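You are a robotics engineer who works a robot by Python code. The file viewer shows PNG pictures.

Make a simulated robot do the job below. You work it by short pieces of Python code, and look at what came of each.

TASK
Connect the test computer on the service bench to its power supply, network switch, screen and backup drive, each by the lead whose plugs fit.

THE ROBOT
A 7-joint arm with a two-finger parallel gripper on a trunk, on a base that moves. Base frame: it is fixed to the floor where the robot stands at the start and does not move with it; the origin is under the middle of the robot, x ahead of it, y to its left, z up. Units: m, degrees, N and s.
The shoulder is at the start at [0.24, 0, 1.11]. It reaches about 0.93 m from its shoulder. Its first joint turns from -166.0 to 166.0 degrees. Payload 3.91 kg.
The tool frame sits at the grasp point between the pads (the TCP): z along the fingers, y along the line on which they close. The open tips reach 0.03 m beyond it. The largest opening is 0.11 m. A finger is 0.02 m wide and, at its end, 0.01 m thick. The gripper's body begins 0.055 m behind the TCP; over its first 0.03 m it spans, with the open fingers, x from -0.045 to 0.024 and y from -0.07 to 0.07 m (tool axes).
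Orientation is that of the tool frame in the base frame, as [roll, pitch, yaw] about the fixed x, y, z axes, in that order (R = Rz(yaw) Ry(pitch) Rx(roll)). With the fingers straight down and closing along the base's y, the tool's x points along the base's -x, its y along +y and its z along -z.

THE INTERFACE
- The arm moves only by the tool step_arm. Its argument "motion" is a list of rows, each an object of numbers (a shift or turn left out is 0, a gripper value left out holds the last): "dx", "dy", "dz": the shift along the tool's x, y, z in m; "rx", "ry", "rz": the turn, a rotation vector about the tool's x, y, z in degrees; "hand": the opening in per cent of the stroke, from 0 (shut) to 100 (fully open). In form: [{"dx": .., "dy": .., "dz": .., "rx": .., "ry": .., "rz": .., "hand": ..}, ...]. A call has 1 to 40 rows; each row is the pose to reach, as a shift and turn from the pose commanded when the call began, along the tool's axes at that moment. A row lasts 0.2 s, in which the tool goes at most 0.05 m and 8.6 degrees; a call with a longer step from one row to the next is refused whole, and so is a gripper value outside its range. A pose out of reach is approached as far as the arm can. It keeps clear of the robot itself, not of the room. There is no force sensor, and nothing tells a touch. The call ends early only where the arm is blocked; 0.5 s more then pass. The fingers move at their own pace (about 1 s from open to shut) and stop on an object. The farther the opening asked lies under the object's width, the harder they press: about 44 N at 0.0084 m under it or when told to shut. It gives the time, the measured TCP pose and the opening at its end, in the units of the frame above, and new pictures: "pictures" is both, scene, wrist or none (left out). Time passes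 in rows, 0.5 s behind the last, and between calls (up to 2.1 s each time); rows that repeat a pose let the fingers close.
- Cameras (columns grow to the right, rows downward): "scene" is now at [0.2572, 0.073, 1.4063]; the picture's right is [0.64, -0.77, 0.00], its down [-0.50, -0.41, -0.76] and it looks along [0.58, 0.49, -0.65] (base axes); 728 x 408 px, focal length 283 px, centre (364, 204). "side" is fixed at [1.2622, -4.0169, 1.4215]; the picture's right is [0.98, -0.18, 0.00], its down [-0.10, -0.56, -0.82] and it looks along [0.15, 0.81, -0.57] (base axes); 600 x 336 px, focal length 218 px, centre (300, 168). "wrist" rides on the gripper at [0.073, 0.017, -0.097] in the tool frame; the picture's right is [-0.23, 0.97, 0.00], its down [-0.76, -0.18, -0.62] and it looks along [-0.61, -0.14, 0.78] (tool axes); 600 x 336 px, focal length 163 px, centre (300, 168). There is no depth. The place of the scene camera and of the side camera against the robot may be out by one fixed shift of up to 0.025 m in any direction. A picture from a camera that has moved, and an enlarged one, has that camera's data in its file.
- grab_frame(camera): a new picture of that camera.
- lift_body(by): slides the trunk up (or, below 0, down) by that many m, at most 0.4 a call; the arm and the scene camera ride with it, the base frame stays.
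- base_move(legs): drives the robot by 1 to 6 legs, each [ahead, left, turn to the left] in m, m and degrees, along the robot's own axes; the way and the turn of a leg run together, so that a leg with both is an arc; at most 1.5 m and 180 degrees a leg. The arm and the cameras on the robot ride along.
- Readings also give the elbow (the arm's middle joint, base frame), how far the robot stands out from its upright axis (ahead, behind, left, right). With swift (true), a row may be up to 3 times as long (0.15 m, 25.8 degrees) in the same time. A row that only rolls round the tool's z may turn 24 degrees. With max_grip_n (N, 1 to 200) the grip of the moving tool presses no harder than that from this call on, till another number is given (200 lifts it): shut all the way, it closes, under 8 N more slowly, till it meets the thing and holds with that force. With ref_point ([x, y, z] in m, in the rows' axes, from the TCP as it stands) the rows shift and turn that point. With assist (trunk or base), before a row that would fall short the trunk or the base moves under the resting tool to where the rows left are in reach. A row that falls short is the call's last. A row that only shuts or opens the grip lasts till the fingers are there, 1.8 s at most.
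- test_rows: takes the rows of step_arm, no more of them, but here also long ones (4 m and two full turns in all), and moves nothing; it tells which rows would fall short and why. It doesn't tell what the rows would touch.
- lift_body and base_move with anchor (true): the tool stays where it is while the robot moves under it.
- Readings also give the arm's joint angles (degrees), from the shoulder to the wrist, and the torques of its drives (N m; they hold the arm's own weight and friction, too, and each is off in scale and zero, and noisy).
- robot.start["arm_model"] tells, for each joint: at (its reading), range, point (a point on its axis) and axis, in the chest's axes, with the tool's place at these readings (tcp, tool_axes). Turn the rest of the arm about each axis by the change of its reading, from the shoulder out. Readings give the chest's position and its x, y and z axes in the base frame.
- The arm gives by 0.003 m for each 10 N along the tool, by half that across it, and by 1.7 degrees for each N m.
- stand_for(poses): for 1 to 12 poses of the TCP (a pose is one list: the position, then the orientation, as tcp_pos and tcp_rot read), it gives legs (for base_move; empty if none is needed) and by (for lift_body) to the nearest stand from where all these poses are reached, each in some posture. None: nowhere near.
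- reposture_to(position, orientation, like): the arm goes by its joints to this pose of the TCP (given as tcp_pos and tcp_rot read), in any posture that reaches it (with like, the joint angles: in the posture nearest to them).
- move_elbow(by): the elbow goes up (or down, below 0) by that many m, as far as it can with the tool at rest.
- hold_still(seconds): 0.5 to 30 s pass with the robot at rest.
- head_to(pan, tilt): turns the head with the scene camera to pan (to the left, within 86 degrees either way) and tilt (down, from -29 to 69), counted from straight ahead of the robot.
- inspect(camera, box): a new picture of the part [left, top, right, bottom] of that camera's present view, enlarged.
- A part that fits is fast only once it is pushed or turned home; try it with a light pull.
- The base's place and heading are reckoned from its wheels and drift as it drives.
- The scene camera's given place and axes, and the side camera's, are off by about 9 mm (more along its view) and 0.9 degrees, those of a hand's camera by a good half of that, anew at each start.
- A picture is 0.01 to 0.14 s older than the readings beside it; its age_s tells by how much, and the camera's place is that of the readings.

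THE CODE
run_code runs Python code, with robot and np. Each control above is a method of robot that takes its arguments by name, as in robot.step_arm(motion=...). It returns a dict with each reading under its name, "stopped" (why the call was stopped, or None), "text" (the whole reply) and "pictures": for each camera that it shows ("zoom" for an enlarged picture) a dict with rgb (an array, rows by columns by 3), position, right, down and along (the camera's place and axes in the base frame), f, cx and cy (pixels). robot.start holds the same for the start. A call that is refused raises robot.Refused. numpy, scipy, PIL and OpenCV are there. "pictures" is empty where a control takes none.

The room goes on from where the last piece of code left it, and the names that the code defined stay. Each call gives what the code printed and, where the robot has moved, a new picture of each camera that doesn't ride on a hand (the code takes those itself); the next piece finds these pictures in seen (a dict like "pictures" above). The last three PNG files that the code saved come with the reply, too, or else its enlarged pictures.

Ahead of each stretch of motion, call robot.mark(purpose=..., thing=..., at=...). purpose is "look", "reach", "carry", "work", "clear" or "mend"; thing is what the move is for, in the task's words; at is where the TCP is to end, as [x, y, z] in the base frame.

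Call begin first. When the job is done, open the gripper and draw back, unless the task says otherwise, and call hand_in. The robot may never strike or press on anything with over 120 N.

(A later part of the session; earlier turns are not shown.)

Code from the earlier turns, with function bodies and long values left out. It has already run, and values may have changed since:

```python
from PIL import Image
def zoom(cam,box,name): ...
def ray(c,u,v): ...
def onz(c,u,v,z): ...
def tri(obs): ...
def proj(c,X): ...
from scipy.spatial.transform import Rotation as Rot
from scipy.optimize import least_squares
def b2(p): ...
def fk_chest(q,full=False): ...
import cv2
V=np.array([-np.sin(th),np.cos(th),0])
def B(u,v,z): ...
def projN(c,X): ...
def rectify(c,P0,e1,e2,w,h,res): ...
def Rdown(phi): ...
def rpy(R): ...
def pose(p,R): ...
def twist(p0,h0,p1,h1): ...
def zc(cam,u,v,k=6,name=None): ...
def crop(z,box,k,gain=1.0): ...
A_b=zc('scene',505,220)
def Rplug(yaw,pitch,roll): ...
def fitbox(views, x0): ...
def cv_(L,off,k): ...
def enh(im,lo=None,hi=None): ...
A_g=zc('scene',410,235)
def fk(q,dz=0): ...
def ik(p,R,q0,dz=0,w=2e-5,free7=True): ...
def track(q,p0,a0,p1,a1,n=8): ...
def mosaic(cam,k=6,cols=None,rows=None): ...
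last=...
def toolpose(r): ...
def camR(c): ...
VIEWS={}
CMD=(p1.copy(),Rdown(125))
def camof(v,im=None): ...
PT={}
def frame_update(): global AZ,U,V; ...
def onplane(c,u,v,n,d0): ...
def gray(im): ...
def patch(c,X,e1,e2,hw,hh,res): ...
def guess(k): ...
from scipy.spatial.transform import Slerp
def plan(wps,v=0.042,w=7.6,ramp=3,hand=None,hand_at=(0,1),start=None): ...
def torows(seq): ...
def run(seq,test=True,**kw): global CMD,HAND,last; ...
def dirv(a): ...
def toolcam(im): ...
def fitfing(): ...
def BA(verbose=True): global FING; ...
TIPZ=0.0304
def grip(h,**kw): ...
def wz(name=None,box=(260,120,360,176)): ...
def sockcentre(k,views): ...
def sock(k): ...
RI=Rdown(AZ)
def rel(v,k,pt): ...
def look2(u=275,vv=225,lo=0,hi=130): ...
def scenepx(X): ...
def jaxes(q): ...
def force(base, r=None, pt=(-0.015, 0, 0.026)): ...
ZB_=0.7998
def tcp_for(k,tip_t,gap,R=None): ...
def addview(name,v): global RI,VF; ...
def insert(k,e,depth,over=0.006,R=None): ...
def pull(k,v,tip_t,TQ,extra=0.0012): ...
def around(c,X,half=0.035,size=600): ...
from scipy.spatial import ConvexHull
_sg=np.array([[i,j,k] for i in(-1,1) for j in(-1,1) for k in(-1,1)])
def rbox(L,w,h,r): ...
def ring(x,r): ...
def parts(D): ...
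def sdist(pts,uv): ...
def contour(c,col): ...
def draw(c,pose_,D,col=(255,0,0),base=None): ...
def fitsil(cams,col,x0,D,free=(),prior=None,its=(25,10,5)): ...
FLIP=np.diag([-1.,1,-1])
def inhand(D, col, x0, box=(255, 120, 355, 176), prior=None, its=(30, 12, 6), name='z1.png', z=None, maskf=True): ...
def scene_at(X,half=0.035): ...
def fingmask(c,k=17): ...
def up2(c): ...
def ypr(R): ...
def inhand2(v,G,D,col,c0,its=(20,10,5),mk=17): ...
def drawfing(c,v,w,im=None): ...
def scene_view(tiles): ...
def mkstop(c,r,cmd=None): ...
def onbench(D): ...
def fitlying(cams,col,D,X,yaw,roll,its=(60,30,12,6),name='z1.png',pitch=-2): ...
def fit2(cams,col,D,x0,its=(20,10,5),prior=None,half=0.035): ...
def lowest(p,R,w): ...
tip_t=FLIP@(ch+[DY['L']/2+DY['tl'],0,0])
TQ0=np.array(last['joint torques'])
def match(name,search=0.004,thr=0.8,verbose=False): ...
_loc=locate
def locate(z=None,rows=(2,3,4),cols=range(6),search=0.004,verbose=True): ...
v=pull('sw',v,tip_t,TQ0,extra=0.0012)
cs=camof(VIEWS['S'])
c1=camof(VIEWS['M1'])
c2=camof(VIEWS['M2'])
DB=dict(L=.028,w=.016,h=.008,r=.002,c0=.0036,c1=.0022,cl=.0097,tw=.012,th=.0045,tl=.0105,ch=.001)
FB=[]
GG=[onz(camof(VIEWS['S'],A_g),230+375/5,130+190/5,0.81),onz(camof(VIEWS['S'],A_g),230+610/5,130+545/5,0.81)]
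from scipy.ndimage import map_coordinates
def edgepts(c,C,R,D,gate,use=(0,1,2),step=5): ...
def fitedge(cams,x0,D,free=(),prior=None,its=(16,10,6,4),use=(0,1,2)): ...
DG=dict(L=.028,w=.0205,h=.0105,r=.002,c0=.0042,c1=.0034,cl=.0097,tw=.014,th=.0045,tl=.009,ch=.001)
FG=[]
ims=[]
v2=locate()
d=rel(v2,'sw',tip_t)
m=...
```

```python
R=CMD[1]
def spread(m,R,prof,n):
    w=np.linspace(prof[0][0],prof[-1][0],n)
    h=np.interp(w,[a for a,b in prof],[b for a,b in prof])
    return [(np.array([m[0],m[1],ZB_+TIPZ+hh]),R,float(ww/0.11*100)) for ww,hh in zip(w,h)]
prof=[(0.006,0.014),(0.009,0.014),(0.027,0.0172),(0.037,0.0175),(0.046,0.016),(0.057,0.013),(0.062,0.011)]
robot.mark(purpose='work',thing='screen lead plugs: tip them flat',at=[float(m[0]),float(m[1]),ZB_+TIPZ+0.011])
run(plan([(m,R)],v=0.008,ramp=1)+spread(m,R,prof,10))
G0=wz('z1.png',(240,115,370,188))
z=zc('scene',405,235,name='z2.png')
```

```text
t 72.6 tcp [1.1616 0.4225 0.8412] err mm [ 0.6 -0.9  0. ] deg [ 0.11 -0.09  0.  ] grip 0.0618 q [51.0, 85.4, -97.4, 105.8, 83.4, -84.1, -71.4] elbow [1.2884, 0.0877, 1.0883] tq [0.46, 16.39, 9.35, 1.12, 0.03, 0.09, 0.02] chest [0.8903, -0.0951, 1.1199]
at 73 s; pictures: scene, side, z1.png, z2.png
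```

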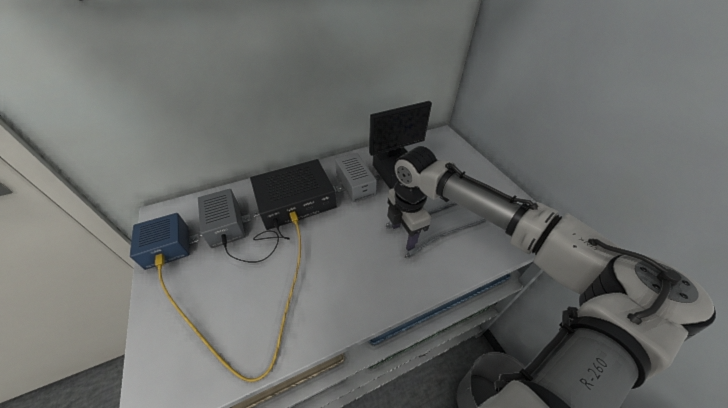

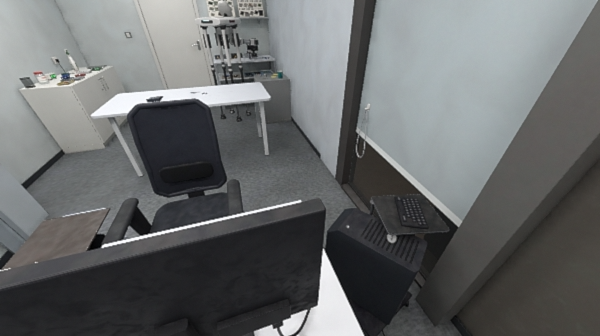

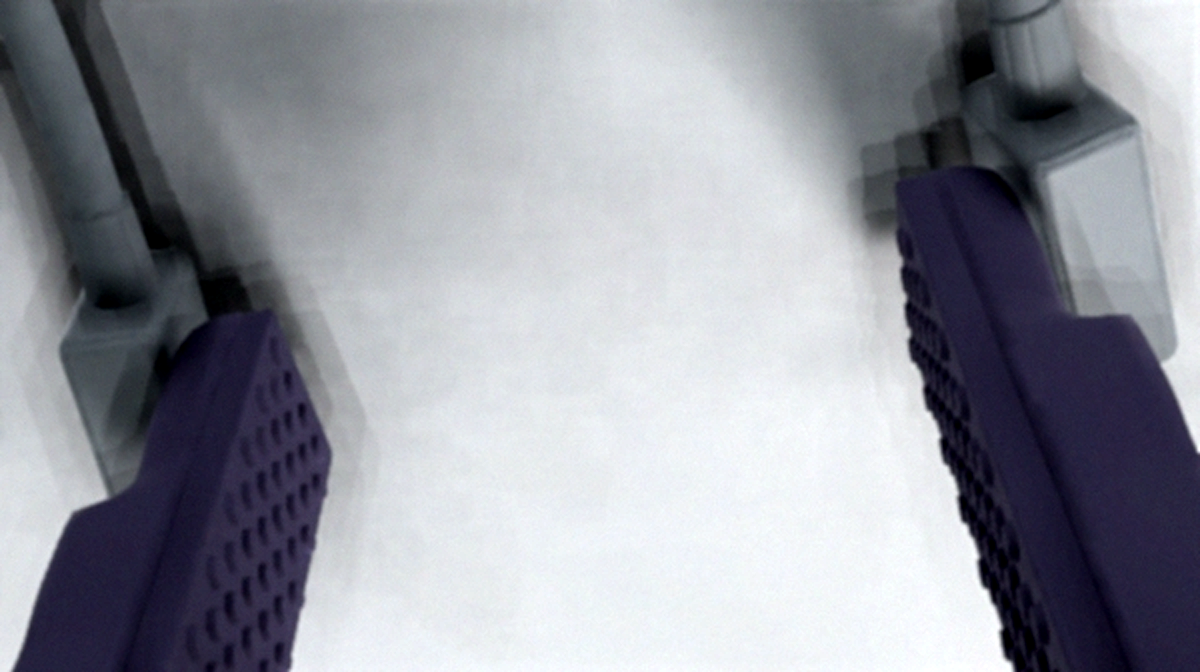

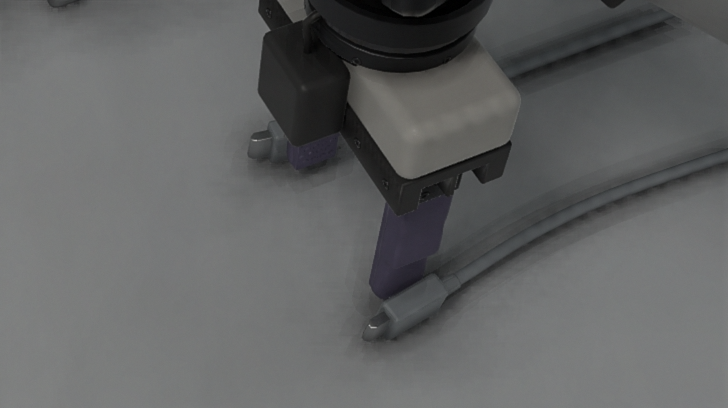

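```python
def scene_view(tiles,verbose=True):
    out=np.zeros((408*6,728*6,3),np.uint8)
    for i,j in tiles:
        z=robot.inspect(camera='scene',box=[728*i/6,68*j,728*(i+1)/6,68*(j+1)])['pictures']['zoom']
        s=1698.6/z['f'];A=np.array([[s,0,2184-728*i-s*(z['cx']-.5)-.5],[0,s,1224-408*j-s*(z['cy']-.5)-.5]])
        out[j*408:(j+1)*408,i*728:(i+1)*728]=cv2.warpAffine(z['rgb'],A,(728,408),flags=cv2.INTER_CUBIC,borderMode=cv2.BORDER_REPLICATE)
    S=VIEWS['S'];im=dict(rgb=out,f=1698.6,cx=2184.,cy=1224.)
    p0=S['p']+[0,0,(z['position'][2]-1.3916+last['chest position'][2]-1.1105)/2]
    v=dict(kind='scene',im=im,p0=p0,R0=S['R'].copy(),p=p0.copy(),R=S['R'].copy(),obs={});VIEWS['_']=v
    match('_',search=0.005,thr=0.92);del VIEWS['_']
    ks=[k for k in v['obs'] if k in PT]
    if len(ks)>=3:
        X=np.array([PT[k] for k in ks]);uv=np.array([v['obs'][k][0] for k in ks])
        def res(x):
            v['p']=v['p0']+x[:3];v['R']=v['R0']@Rot.from_rotvec(x[3:]).as_matrix()
            return np.r_[x[:3]/np.array([.0005,.0005,.003]),x[3:]/np.radians(.03),(projN(camof(v),X)-uv).ravel()/0.3]
        s=least_squares(res,np.zeros(6),x_scale=1e-3,loss='soft_l1');res(s.x)
        if verbose: print('scene n',len(ks),np.round((v['p']-S['p'])*1e3,2),np.round(np.degrees(s.x[3:]),3),'rms %.2f'%np.sqrt(((projN(camof(v),X)-uv)**2).mean()))
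    else: print('scene: few features')
    return camof(v)
TILES=[(1,2),(1,3),(2,2),(2,3),(3,2),(3,3),(4,2),(4,3),(3,4),(4,4)]
cs2=scene_view(TILES)
Mw=mosaic('wrist',6,rows=(1,2,3),cols=(1,2,3,4));vg=mkstop(Mw,last,CMD);cw=camof(vg)
ims=[];FG2=[]
for sgn,x in zip((1,-1),FG):
    X=x[:3]+dirv(97.5)*sgn*0.027
    cams=[fingmask(around(c,X)) for c in (cs2,cw)]
    best=None
    for roll in ((95,105,115) if sgn>0 else (65,75,85)):
      for dy in (-8,0,8):
        r_=fitedge(cams,np.r_[X,187.5+dy,0,roll],DG,its=(30,20,12,8,5))
        if best is None or r_[2]<best[2]: best=r_
    x,(C,R,Dx),rms=best;print(x,rms);FG2.append(x)
    ims.append(np.hstack([draw(c,(C,R),Dx) for c in cams]))
Image.fromarray(np.vstack(ims)).save('z1.png')
```

```text
scene n 37 [-0.3   0.08 10.11] [ 0.008  0.016 -0.003] rms 0.10
[  1.1541   0.4717   0.8093 179.884   -3.6137  86.9499] 0.8129108021005986
[  1.1677   0.3771   0.8103 195.2768  -0.9138  74.8406] 1.3309830562288918
at 73 s; pictures: z1.png
```

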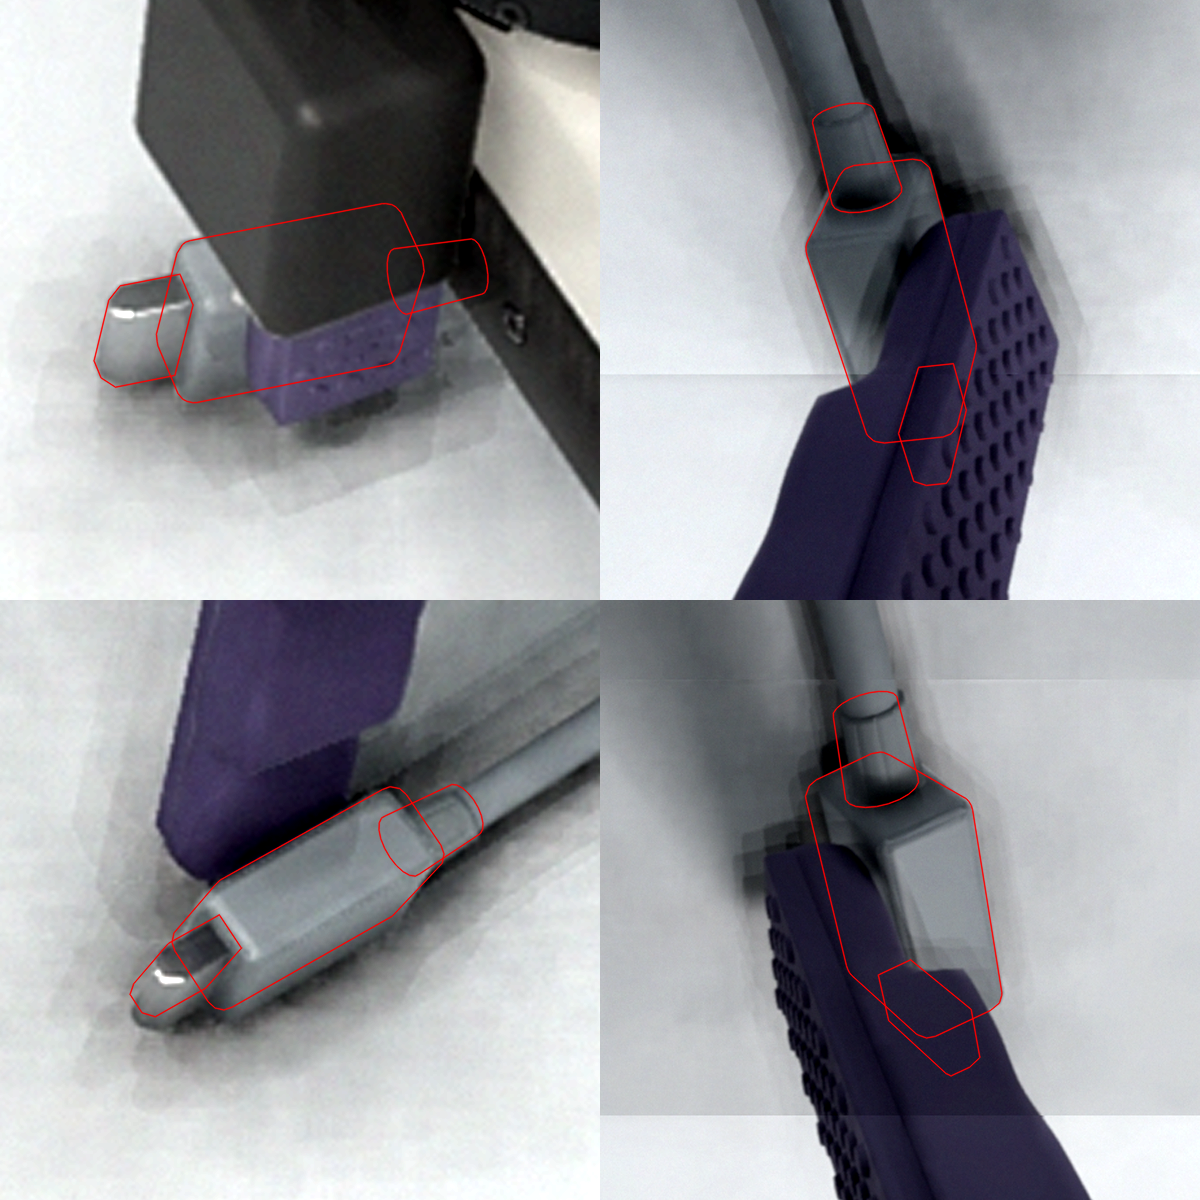

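```python
R=CMD[1];o=R[:,1];p=CMD[0].copy();back=R[:,0]*0.001
def at(y,h): return np.array([*(p+o*y+back)[:2],ZB_+TIPZ+h])
wp=[(at(0.000,0.022),R),(at(0.008,0.0245),R),(at(0.010,0.0205),R)]
arc=[(at(0.010+y,h),R) for y,h in [(0.004,0.0205),(0.0113,0.0194),(0.0165,0.0172),(0.021,0.014),(0.0245,0.0102)]]
robot.mark(purpose='work',thing='screen lead plug: roll it flat',at=arc[-1][0].tolist())
s1=plan(wp,v=0.007,ramp=1);s2=plan(arc,v=0.004,ramp=1,start=wp[-1])
run(s1+s2)
cs2=scene_view(TILES)
Mw=mosaic('wrist',6,rows=(1,2,3),cols=(1,2,3,4))
Image.fromarray(enh(Mw['rgb'][500:1200,1000:2500])).save('z1.png')
Image.fromarray(enh(cs2['rgb'][950:1650,2200:3400])).save('z2.png')
```

```text
t 75.3 tcp [1.1665 0.3898 0.8398] err mm [ 0.   0.5 -0.6] deg [ 0.11 -0.09  0.  ] grip 0.0618 q [56.3, 85.2, -97.8, 111.4, 82.5, -84.4, -71.1] elbow [1.2983, 0.0556, 1.0837] tq [0.61, 14.66, 7.75, 1.54, 0.24, -0.07, 0.06] chest [0.8902, -0.0952, 1.12]
scene n 39 [ 0.36 -0.23  8.3 ] [-0.037 -0.047  0.158] rms 0.60
at 76 s; pictures: scene, side, z1.png, z2.png
```

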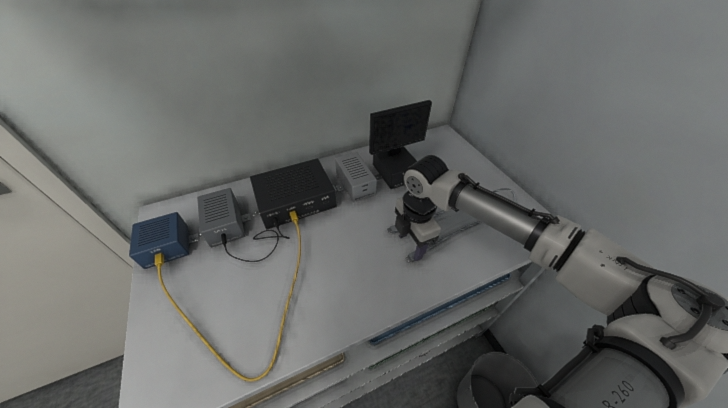

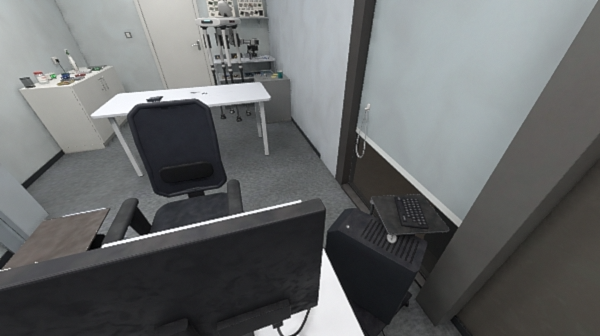

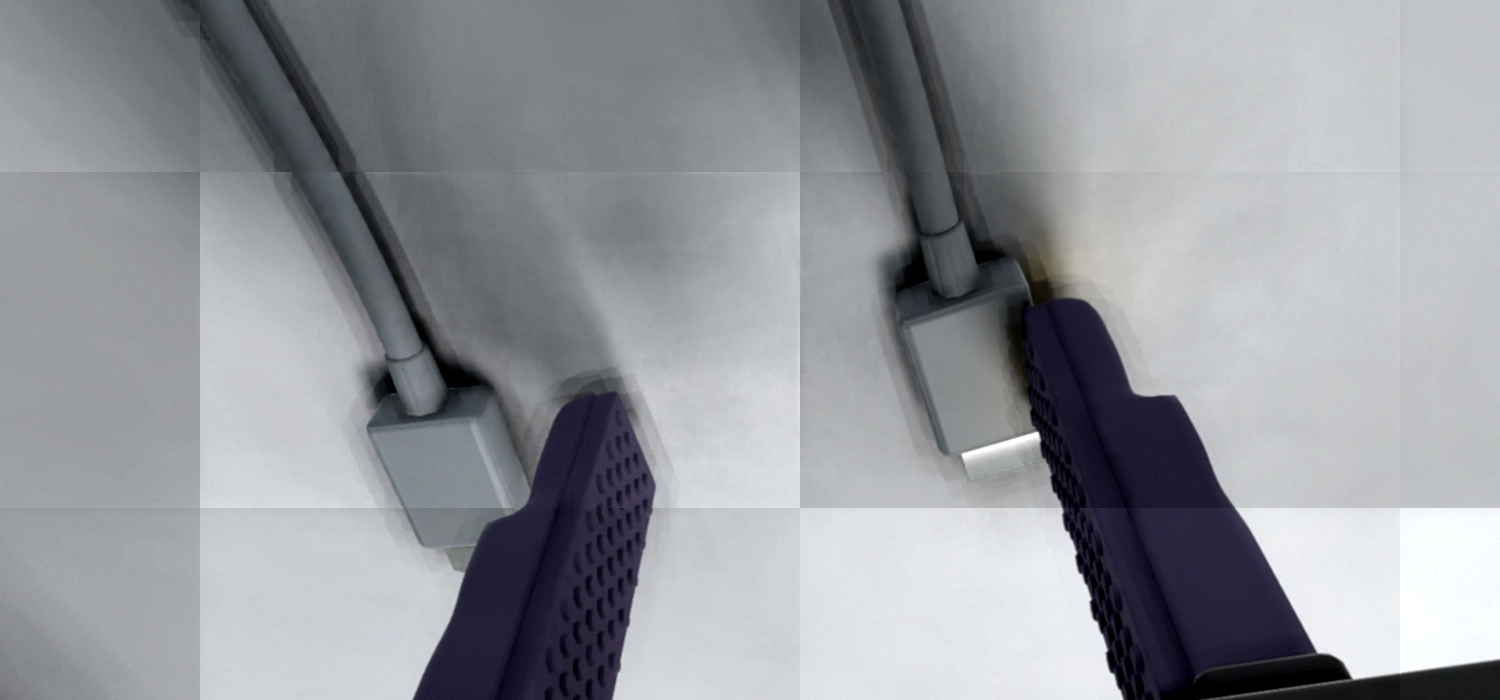

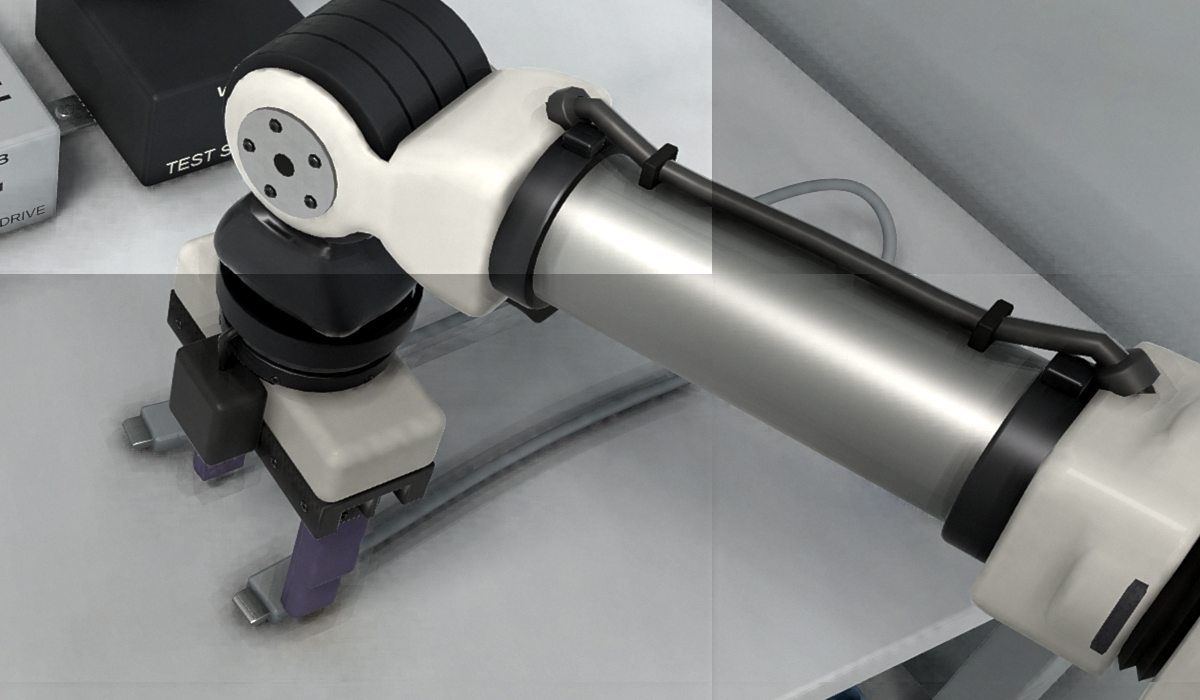

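```python
robot.mark(purpose='clear',thing='screen lead plug',at=(CMD[0]+[0,0,0.006]).tolist())
run(plan([(CMD[0]+[0,0,0.006],CMD[1])],v=0.003,ramp=1))
Mw2=mosaic('wrist',6,rows=(1,2,3),cols=(1,2,3,4))
Image.fromarray(enh(Mw2['rgb'][500:1200,1000:2500])).save('z1.png')
cs2=scene_view(TILES)
Image.fromarray(enh(cs2['rgb'][950:1650,2200:3400])).save('z2.png')
z=zc('side',255,58,name='z3.png')
```

```text
t 76.6 tcp [1.1667 0.3899 0.8465] err mm [0.2 0.6 0.1] deg [ 0.11 -0.09  0.  ] grip 0.0618 q [56.3, 86.5, -97.6, 111.6, 83.8, -84.2, -70.9] elbow [1.2938, 0.0551, 1.0909] tq [0.3, 16.25, 9.23, 1.33, 0.17, 0.03, 0.03] chest [0.8902, -0.0949, 1.1166]
scene n 39 [-0.4   0.05  7.45] [ 0.009  0.021 -0.005] rms 0.08
at 77 s; pictures: scene, side, z1.png, z2.png, z3.png
```

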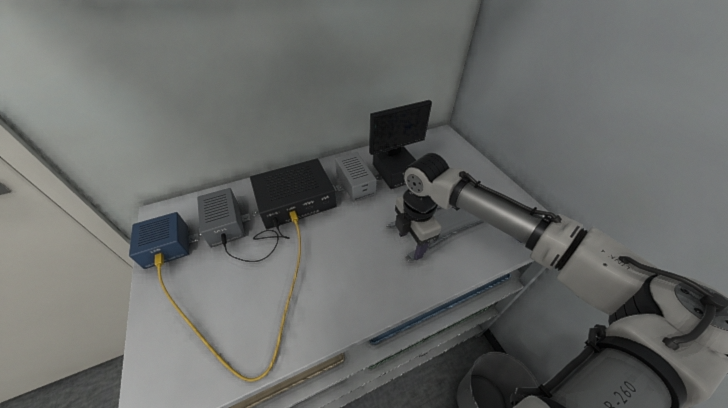

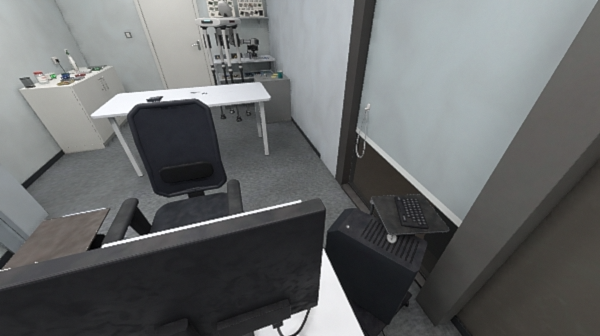

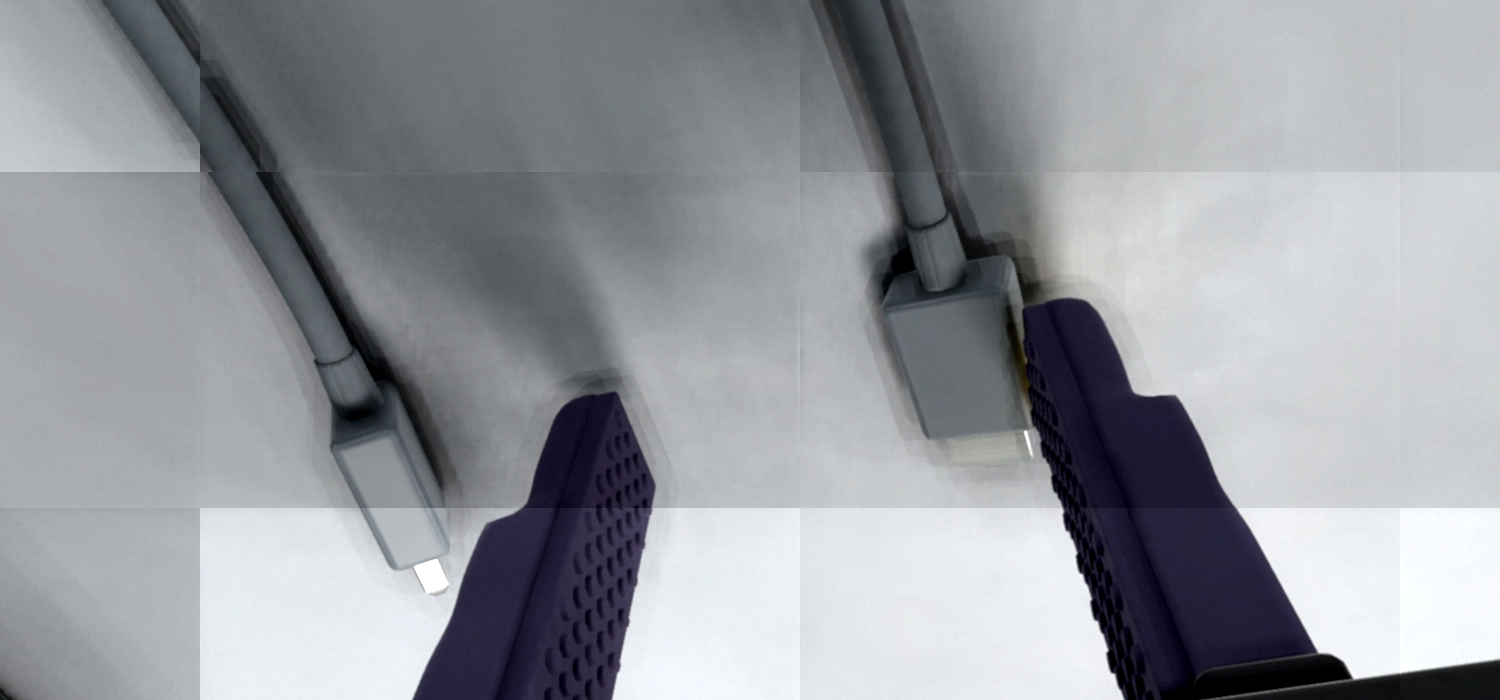

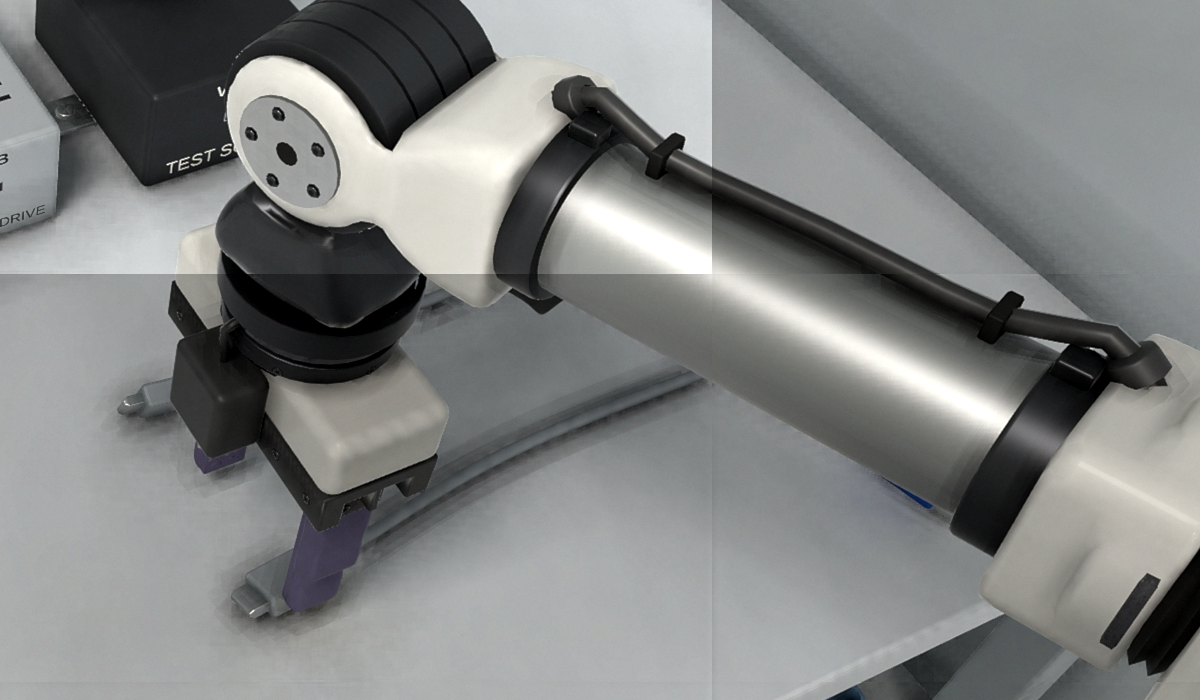

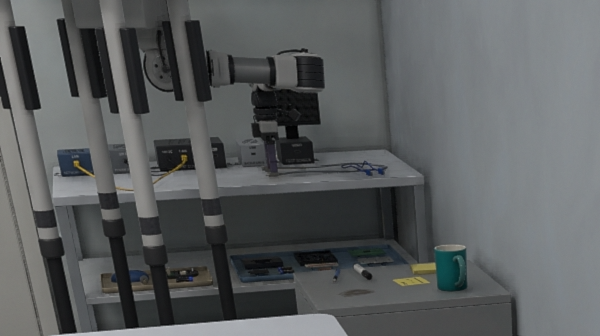

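```python
def flipcam(M):
    c=toolcam(M)
    for k in('position','right','down','along'): c[k]=FLIP@c[k]
    return c
def fit_tool(M,X,yaws,rolls,zbench,D=None,its=(30,20,12,8,5),zs=0.0002):
    D=DG if D is None else D
    c=fingmask(around(flipcam(M),np.array(X),0.032,700));best=None
    def pr(x):
        b=(_sg*np.array([D['L'],D['w'],D['h']])/2)@Rplug(*x[3:6]).T
        return np.array([(x[2]+b[:,2].min()-zbench)/zs*3,x[4]/0.7])
    for yw in yaws:
        for ro in rolls:
            r_=fitedge([c],np.r_[X,yw,0,ro],D,prior=pr,its=its)
            if best is None or r_[2]<best[2]: best=r_
    x,(C,R,Dx),rms=best;print(np.round(x[:3]*1e3,2),np.round(x[3:],1),'rms %.2f'%rms)
    return x,draw(c,(C,R),Dx)
xa,ia=fit_tool(Mw,[0.0,0.023,-0.0352],(0,8),(0,),-0.0409)
xb,ib=fit_tool(Mw2,[0.0,0.021,-0.038],(0,8),(12,22),-0.047)
Image.fromarray(np.hstack([ia,ib])).save('z1.png')
for x in (xa,xb):
    b=x[:3]+(_sg*np.array([DG['L'],DG['w'],DG['h']])/2)@Rplug(*x[3:6]).T
    print(np.round(b*1e3,1).tolist())
```

```text
[  0.95  24.48 -35.84] [ 6.1  3.  -1.4] rms 2.03
[  1.68  22.81 -40.37] [ 4.8  2.1 12.4] rms 2.42
[[-12.1, 12.9, -40.4], [-11.6, 13.2, -29.4], [-14.3, 32.8, -40.8], [-13.8, 33.1, -29.9], [15.7, 15.9, -41.8], [16.2, 16.2, -30.8], [13.5, 35.7, -42.3], [14.0, 36.1, -31.3]]
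[[-11.8, 13.1, -47.4], [-11.2, 10.7, -36.6], [-13.3, 32.5, -43.1], [-12.7, 30.2, -32.3], [16.1, 15.4, -48.4], [16.7, 13.1, -37.7], [14.6, 34.9, -44.1], [15.2, 32.6, -33.4]]
at 77 s; pictures: z1.png
```

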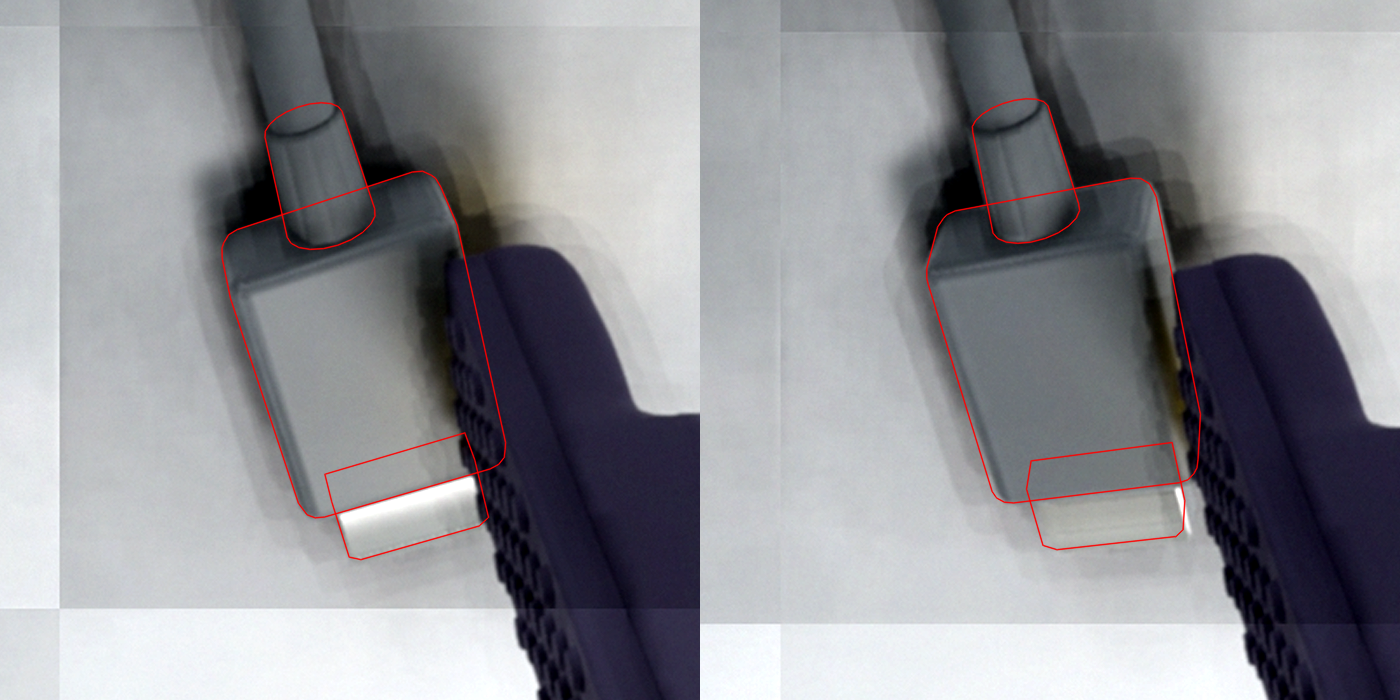

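```python
vg=locate(rows=(1,2,3,4),cols=range(0,3));vg['im']=Mw2;cw=camof(vg)
Rt=vg['R']@FLIP;C0=vg['p']+Rt@xb[:3]
cams=[fingmask(around(c,C0,0.03,700),11) for c in (cs2,cw)]
for ro in (8,14,20):
    x,(C,R,Dx),rms=fitedge(cams,np.r_[C0,193,0,ro],DG,its=(20,12,8,5,4));print(x,rms)
    b=(C+(_sg*np.array([DG['L'],DG['w'],DG['h']])/2)@R.T);print('low',b[:,2].min(),'top',b[:,2].max(),'finger tip',vg['p'][2]-TIPZ)
ims=[draw(c,(C,R),Dx) for c in cams];drawfing(cams[0],vg,0.0618,ims[0])
Image.fromarray(np.hstack(ims)).save('z1.png')
Image.fromarray(np.hstack([enh(c['rgb']) for c in cams])).save('z2.png')
```

```text
locate n 12 rms 0.73 p-cmd UVZ mm [-0.83  0.66  0.4 ] rot UVZ [0.06 0.05 0.03]
[  1.1673   0.367    0.8074 193.1663   0.8115  15.6431] 0.9495328898426287
low 0.7992290302586276 top 0.8156094416146782 finger tip 0.8164034754070794
[  1.1673   0.367    0.8074 193.155    0.823   15.6274] 0.9716100809124443
low 0.799223918846337 top 0.8156054038921063 finger tip 0.8164034754070794
[  1.1673   0.367    0.8074 193.1755   0.7842  15.6389] 0.9572191675784748
low 0.799236789017739 top 0.8156027738298948 finger tip 0.8164034754070794
at 77 s; pictures: z1.png, z2.png
```

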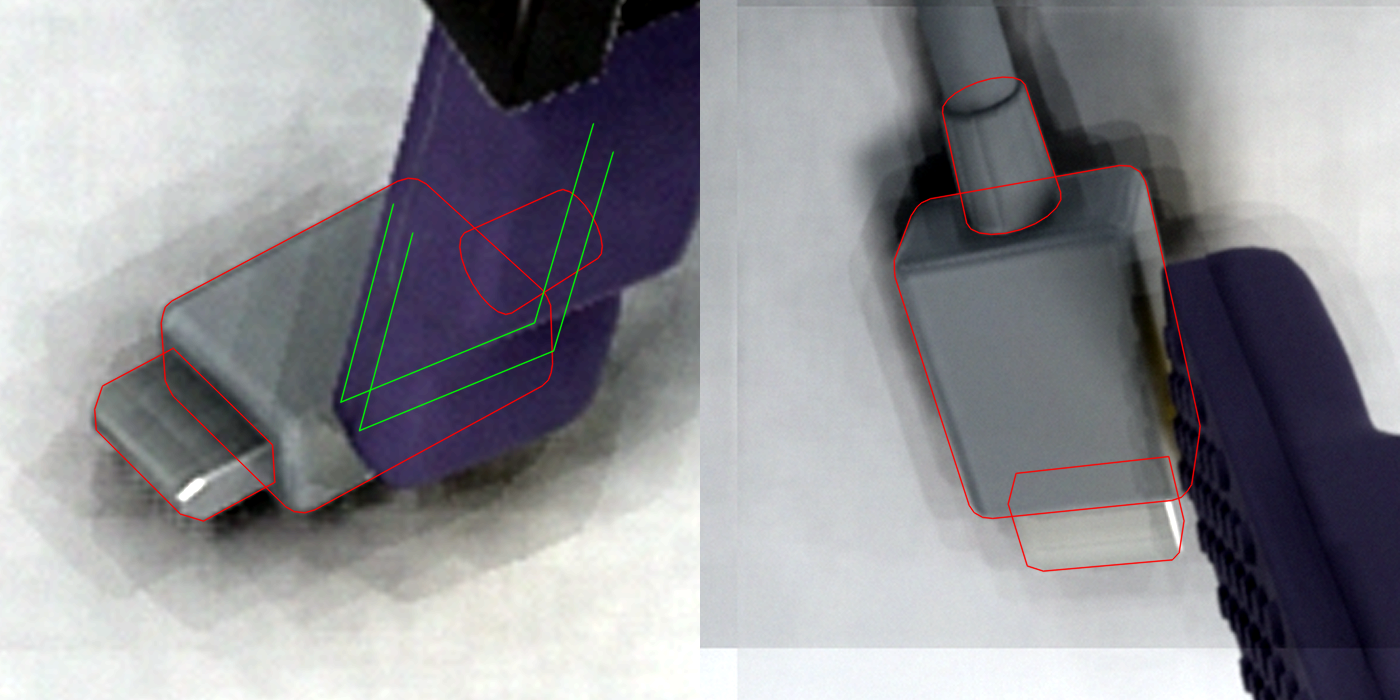

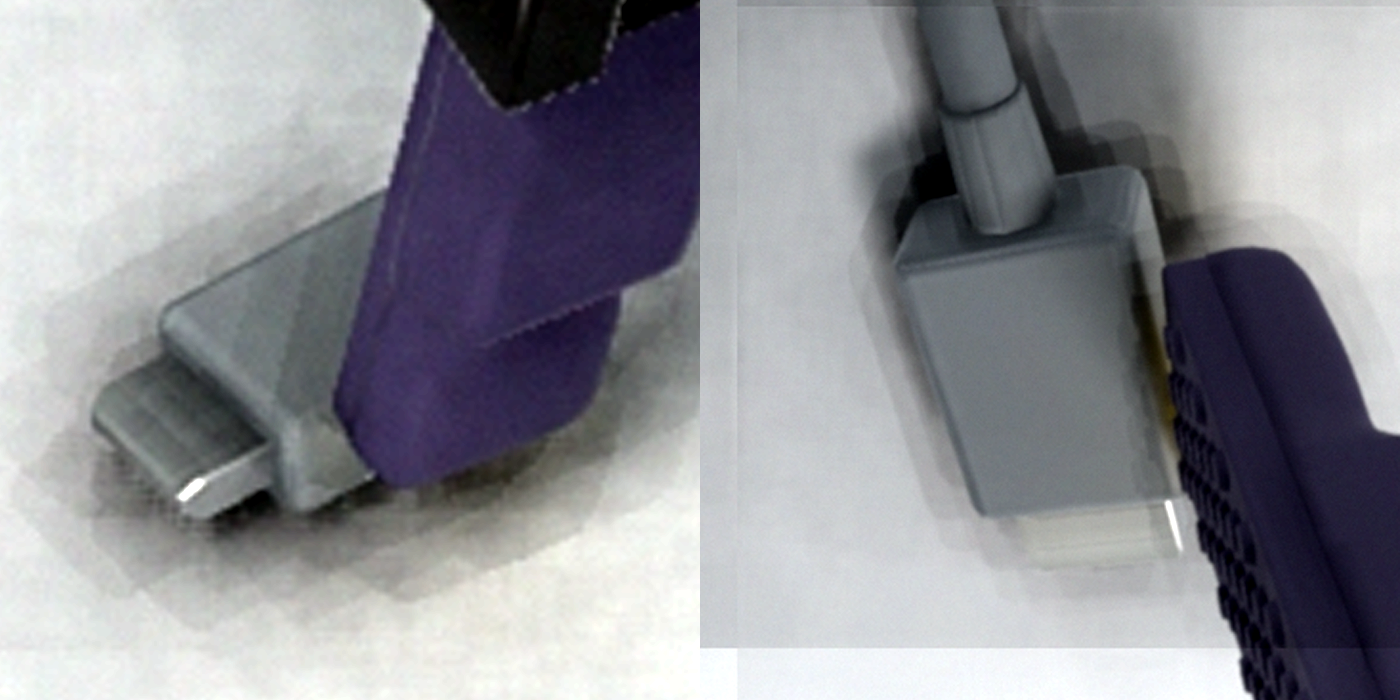

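```python
ZB_=0.7994
xG=x.copy();Rp=Rplug(*xG[3:6]);yawG=xG[3]
piv=xG[:3]+Rp@np.array([0,-DG['w']/2,-DG['h']/2]);lat=dirv(yawG+90);fw=dirv(yawG)
offs=vg['p']-CMD[0];print(piv,offs)
def byK(K,R,g,side=1): return K-R@np.array([0,side*g/2,TIPZ])
K0=CMD[0]+CMD[1]@np.array([0,0.0309,TIPZ])
K1=piv+lat*0.014-fw*0.0015;K1[2]=ZB_+0.0122;K1=K1-offs
print(K0,K1)
n=13;seq=[];g0=0.062;g1=0.0214
gs=np.r_[np.linspace(g0,g1,11)[1:],g1,g1,g1]
for i in range(n):
    a=min(1,(i+1)/3);b=np.clip((i-1)/10,0,1);b=b*b*(3-2*b)
    K=K0+(K1-K0)*a
    R=Rplug(187.5+(yawG-187.5)*b,0,17*b)@FLIP
    garm=np.interp(i-2,np.arange(-1,n),np.r_[g0,gs])
    seq.append((byK(K,R,garm),R,gs[i]/0.11*100))
robot.mark(purpose='reach',thing='screen lead plug: catch it flat between the pads',at=seq[-1][0].tolist())
print([round(lowest(p+offs,R,h*0.0011),4) for p,R,h in seq])
run(seq)
def both(x0,D,its=(20,12,8,5,4),rolls=None,col=None,half=0.03):
    global cs2
    cs2=scene_view(TILES,False)
    v=locate(rows=(1,2,3,4),cols=range(0,6));cw=camof(v)
    cams=[fingmask(around(c,np.array(x0[:3]),half,700),11) for c in (cs2,cw)];best=None
    for ro in (rolls or [x0[5]]):
        xx=np.array(x0,float);xx[5]=ro
        r_=fitedge(cams,xx,D,its=its) if col is None else fitsil(cams,col,xx,D,its=its)
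        if best is None or r_[2]<best[2]: best=r_
    x,(C,R,Dx),rms=best
    ims=[draw(c,(C,R),Dx) for c in cams];Image.fromarray(np.hstack(ims)).save('z1.png')
    Rt=v['R']@FLIP;ch=Rt.T@(C-v['p']);print('world',x,'rms %.2f'%rms,'\nin tool',np.round(ch*1e3,2),np.round(ypr(Rt.T@R),1))
    return x,v,ch,Rt.T@R
x0=np.r_[piv+Rplug(yawG,0,5)@np.array([0,.01,.0055]),yawG,0,5]
x,vg,ch,Rh=both(x0,DG,rolls=[0,6])
```

```text
[1.1656 0.3749 0.7994] [-0.0009  0.0005  0.0004]
[1.1705 0.3587 0.816 ] [1.1711 0.3611 0.8112]
[np.float64(0.8148), np.float64(0.8132), np.float64(0.8111), np.float64(0.8098), np.float64(0.808), np.float64(0.8062), np.float64(0.8046), np.float64(0.8033), np.float64(0.8025), np.float64(0.8023), np.float64(0.8021), np.float64(0.8024), np.float64(0.8024)]
t 80.4 tcp [1.1663 0.3812 0.8366] err mm [-0.5  1.5 -0.5] deg [-0.14  0.17 -0.18] grip 0.0216 q [47.4, 88.5, -101.1, 102.9, 90.2, -96.2, -76.6] elbow [1.2823, 0.1067, 1.1014] tq [0.38, 16.86, 9.14, 0.65, 0.13, -0.26, 0.01] chest [0.8902, -0.0949, 1.1166]
locate n 4 rms 0.14 p-cmd UVZ mm [-0.31  0.56  0.85] rot UVZ [-0.12  0.32 -0.11]
world [  1.1672   0.3649   0.8033 196.3395  -9.8756  23.6982] rms 1.26 
in tool [  2.49   4.25 -37.66] [ 5.9 -8.2  6.5]
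at 81 s; pictures: scene, side, z1.png
```

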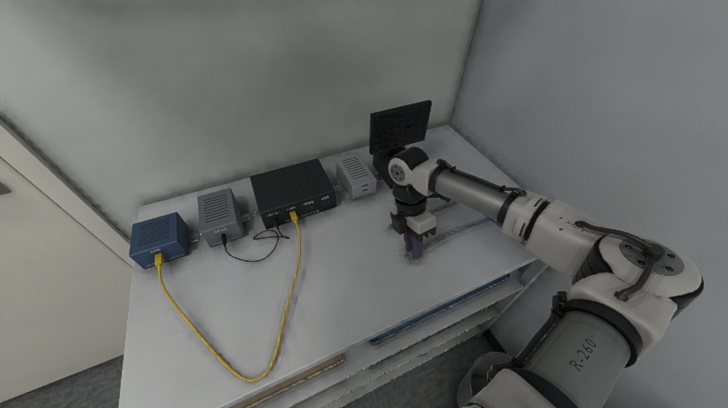

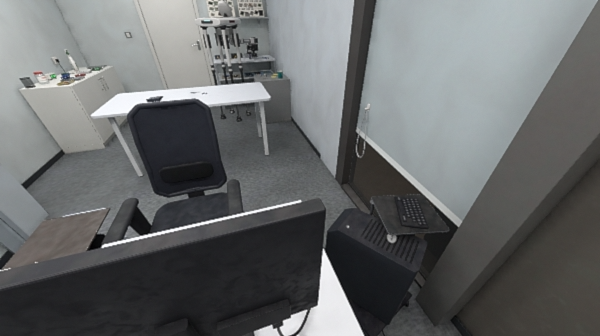

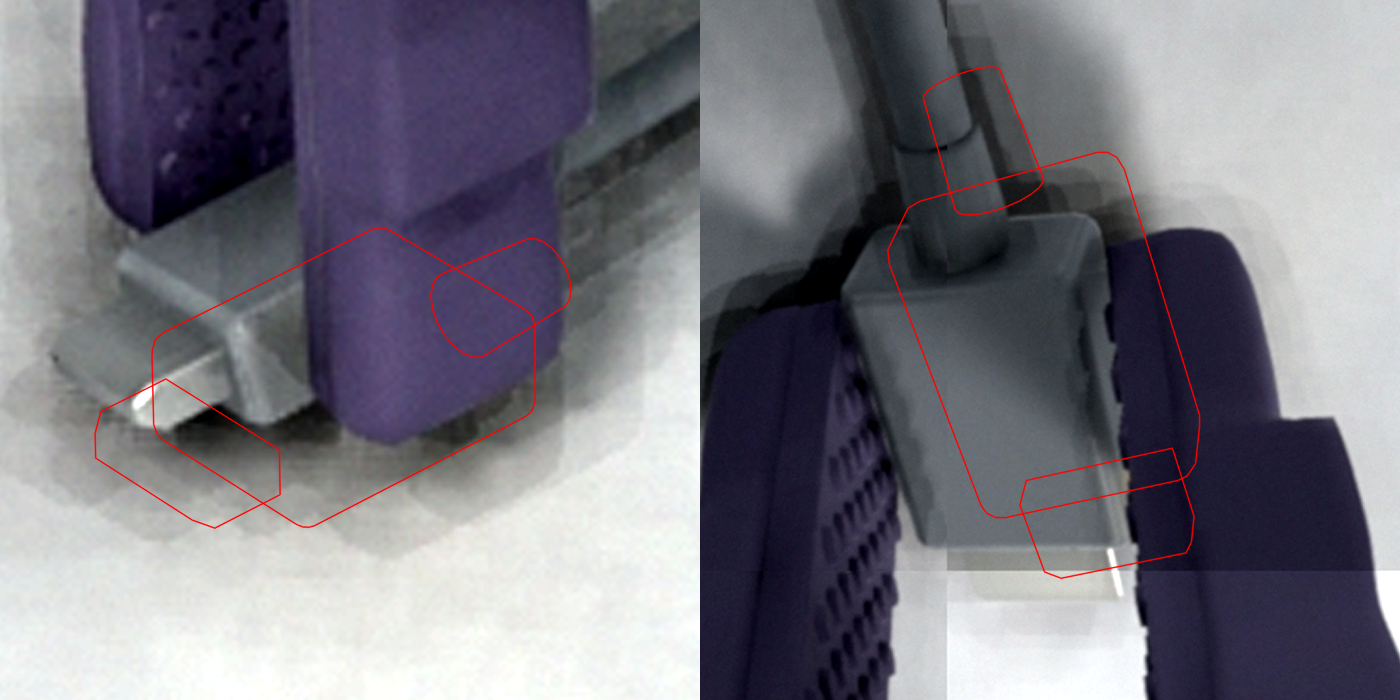

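```python
def fitnow(v,c0,ypr0,D,rolls=(0,),its=(24,16,10,6,4),col=None,half=0.03,cams=None,name='z1.png'):
    Rt=v['R']@FLIP;C0=v['p']+Rt@np.array(c0)
    cams=[fingmask(around(c,C0,half,700),11) for c in (cams or (cs2,camof(v)))];best=None
    for ro in rolls:
        xx=np.r_[C0,ypr(Rt@Rplug(ypr0[0],ypr0[1],ro))]
        r_=fitedge(cams,xx,D,its=its) if col is None else fitsil(cams,col,xx,D,its=its)
        if best is None or r_[2]<best[2]: best=r_
    x,(C,R,Dx),rms=best
    Image.fromarray(np.hstack([draw(c,(C,R),Dx) for c in cams])).save(name)
    ch=Rt.T@(C-v['p']);print('world',x,'rms %.2f'%rms,'\nin tool',np.round(ch*1e3,2),np.round(ypr(Rt.T@R),1))
    return x,ch,Rt.T@R
x,ch,Rh=fitnow(vg,[0.002,0,-0.0295],(0,0),DG,rolls=(10,16,22))
```

```text
world [   1.1668    0.3717    0.8093 -168.791     1.9266   30.6861] rms 1.41 
in tool [  1.29  -0.41 -29.9 ] [-2.4  1.6 13.6]
at 81 s; pictures: z1.png
```

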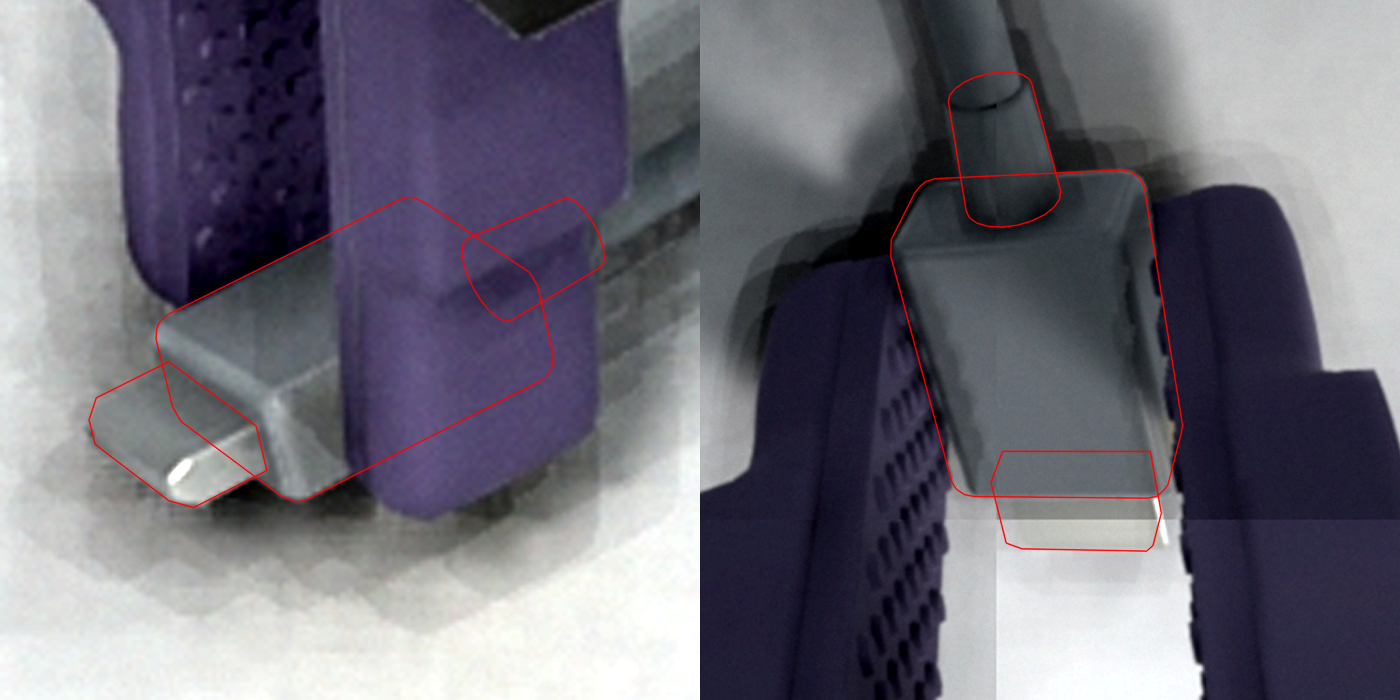

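```python
Rp=Rplug(*x[3:6]);piv=x[:3]+Rp@np.array([0,-DG['w']/2,-DG['h']/2]);offs=vg['p']-CMD[0];print(piv,offs)
robot.mark(purpose='work',thing='screen lead plug: square it in the grip',at=[1.168,0.369,0.831])
grip(0,max_grip_n=4)
Rv=Rdown(yawG)
Cf=piv+dirv(yawG+90)*0.010;Cf[2]=ZB_+0.0055
gf=Cf-dirv(yawG)*0.0013;gf[2]=ZB_+TIPZ+0.0002;gf=gf-offs
tipc0=CMD[0]+CMD[1][:,2]*TIPZ;tipc1=gf+Rv[:,2]*TIPZ
sl=Slerp([0,1],Rot.from_matrix([CMD[1],Rv]));seq=[]
for a in (0.12,0.3,0.5,0.7,0.88,1.0):
    R=sl(a).as_matrix();seq.append((tipc0+(tipc1-tipc0)*a-R[:,2]*TIPZ,R,None))
print([round(lowest(p+offs,R,0.020),4) for p,R,h in seq])
run(seq)
cs2=scene_view(TILES,False);vg=locate(rows=(1,2,3,4),cols=range(0,6))
x,ch,Rh=fitnow(vg,[0.0013,0,-0.027],(0,0),DG,rolls=(0,6))
```

```text
[1.166  0.3775 0.7995] [-0.0004  0.0005  0.0009]
t 82.1 tcp [1.1663 0.3813 0.8368] err mm [-0.5  1.6 -0.3] deg [-0.14  0.17 -0.18] grip 0.0259 q [47.4, 88.5, -101.1, 102.9, 90.2, -96.2, -76.6] elbow [1.2823, 0.1067, 1.1014] tq [0.28, 17.09, 9.08, 0.68, 0.12, -0.24, 0.01] chest [0.8902, -0.0949, 1.1166]
[np.float64(0.8026), np.float64(0.802), np.float64(0.8013), np.float64(0.8006), np.float64(0.8), np.float64(0.7996)]
t 84.3 tcp [1.1687 0.3685 0.8304] err mm [-1.3  1.   1.3] deg [ 0.14 -0.17  0.02] grip 0.0101 q [59.6, 85.4, -99.7, 114.4, 81.6, -83.1, -76.8] elbow [1.2962, 0.0339, 1.0857] tq [0.14, 15.34, 9.1, 0.95, 0.07, 0.1, -0.02] chest [0.8893, -0.0962, 1.1191]
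locate n 5 rms 0.58 p-cmd UVZ mm [-0.88  1.06  1.37] rot UVZ [0.03 0.04 0.02]
world [   1.1675    0.3679    0.8043 -163.5189   -4.686     6.4164] rms 1.14 
in tool [  1.54   0.22 -26.17] [ 3.3 -4.6  6.5]
at 84 s; pictures: scene, side, z1.png
```

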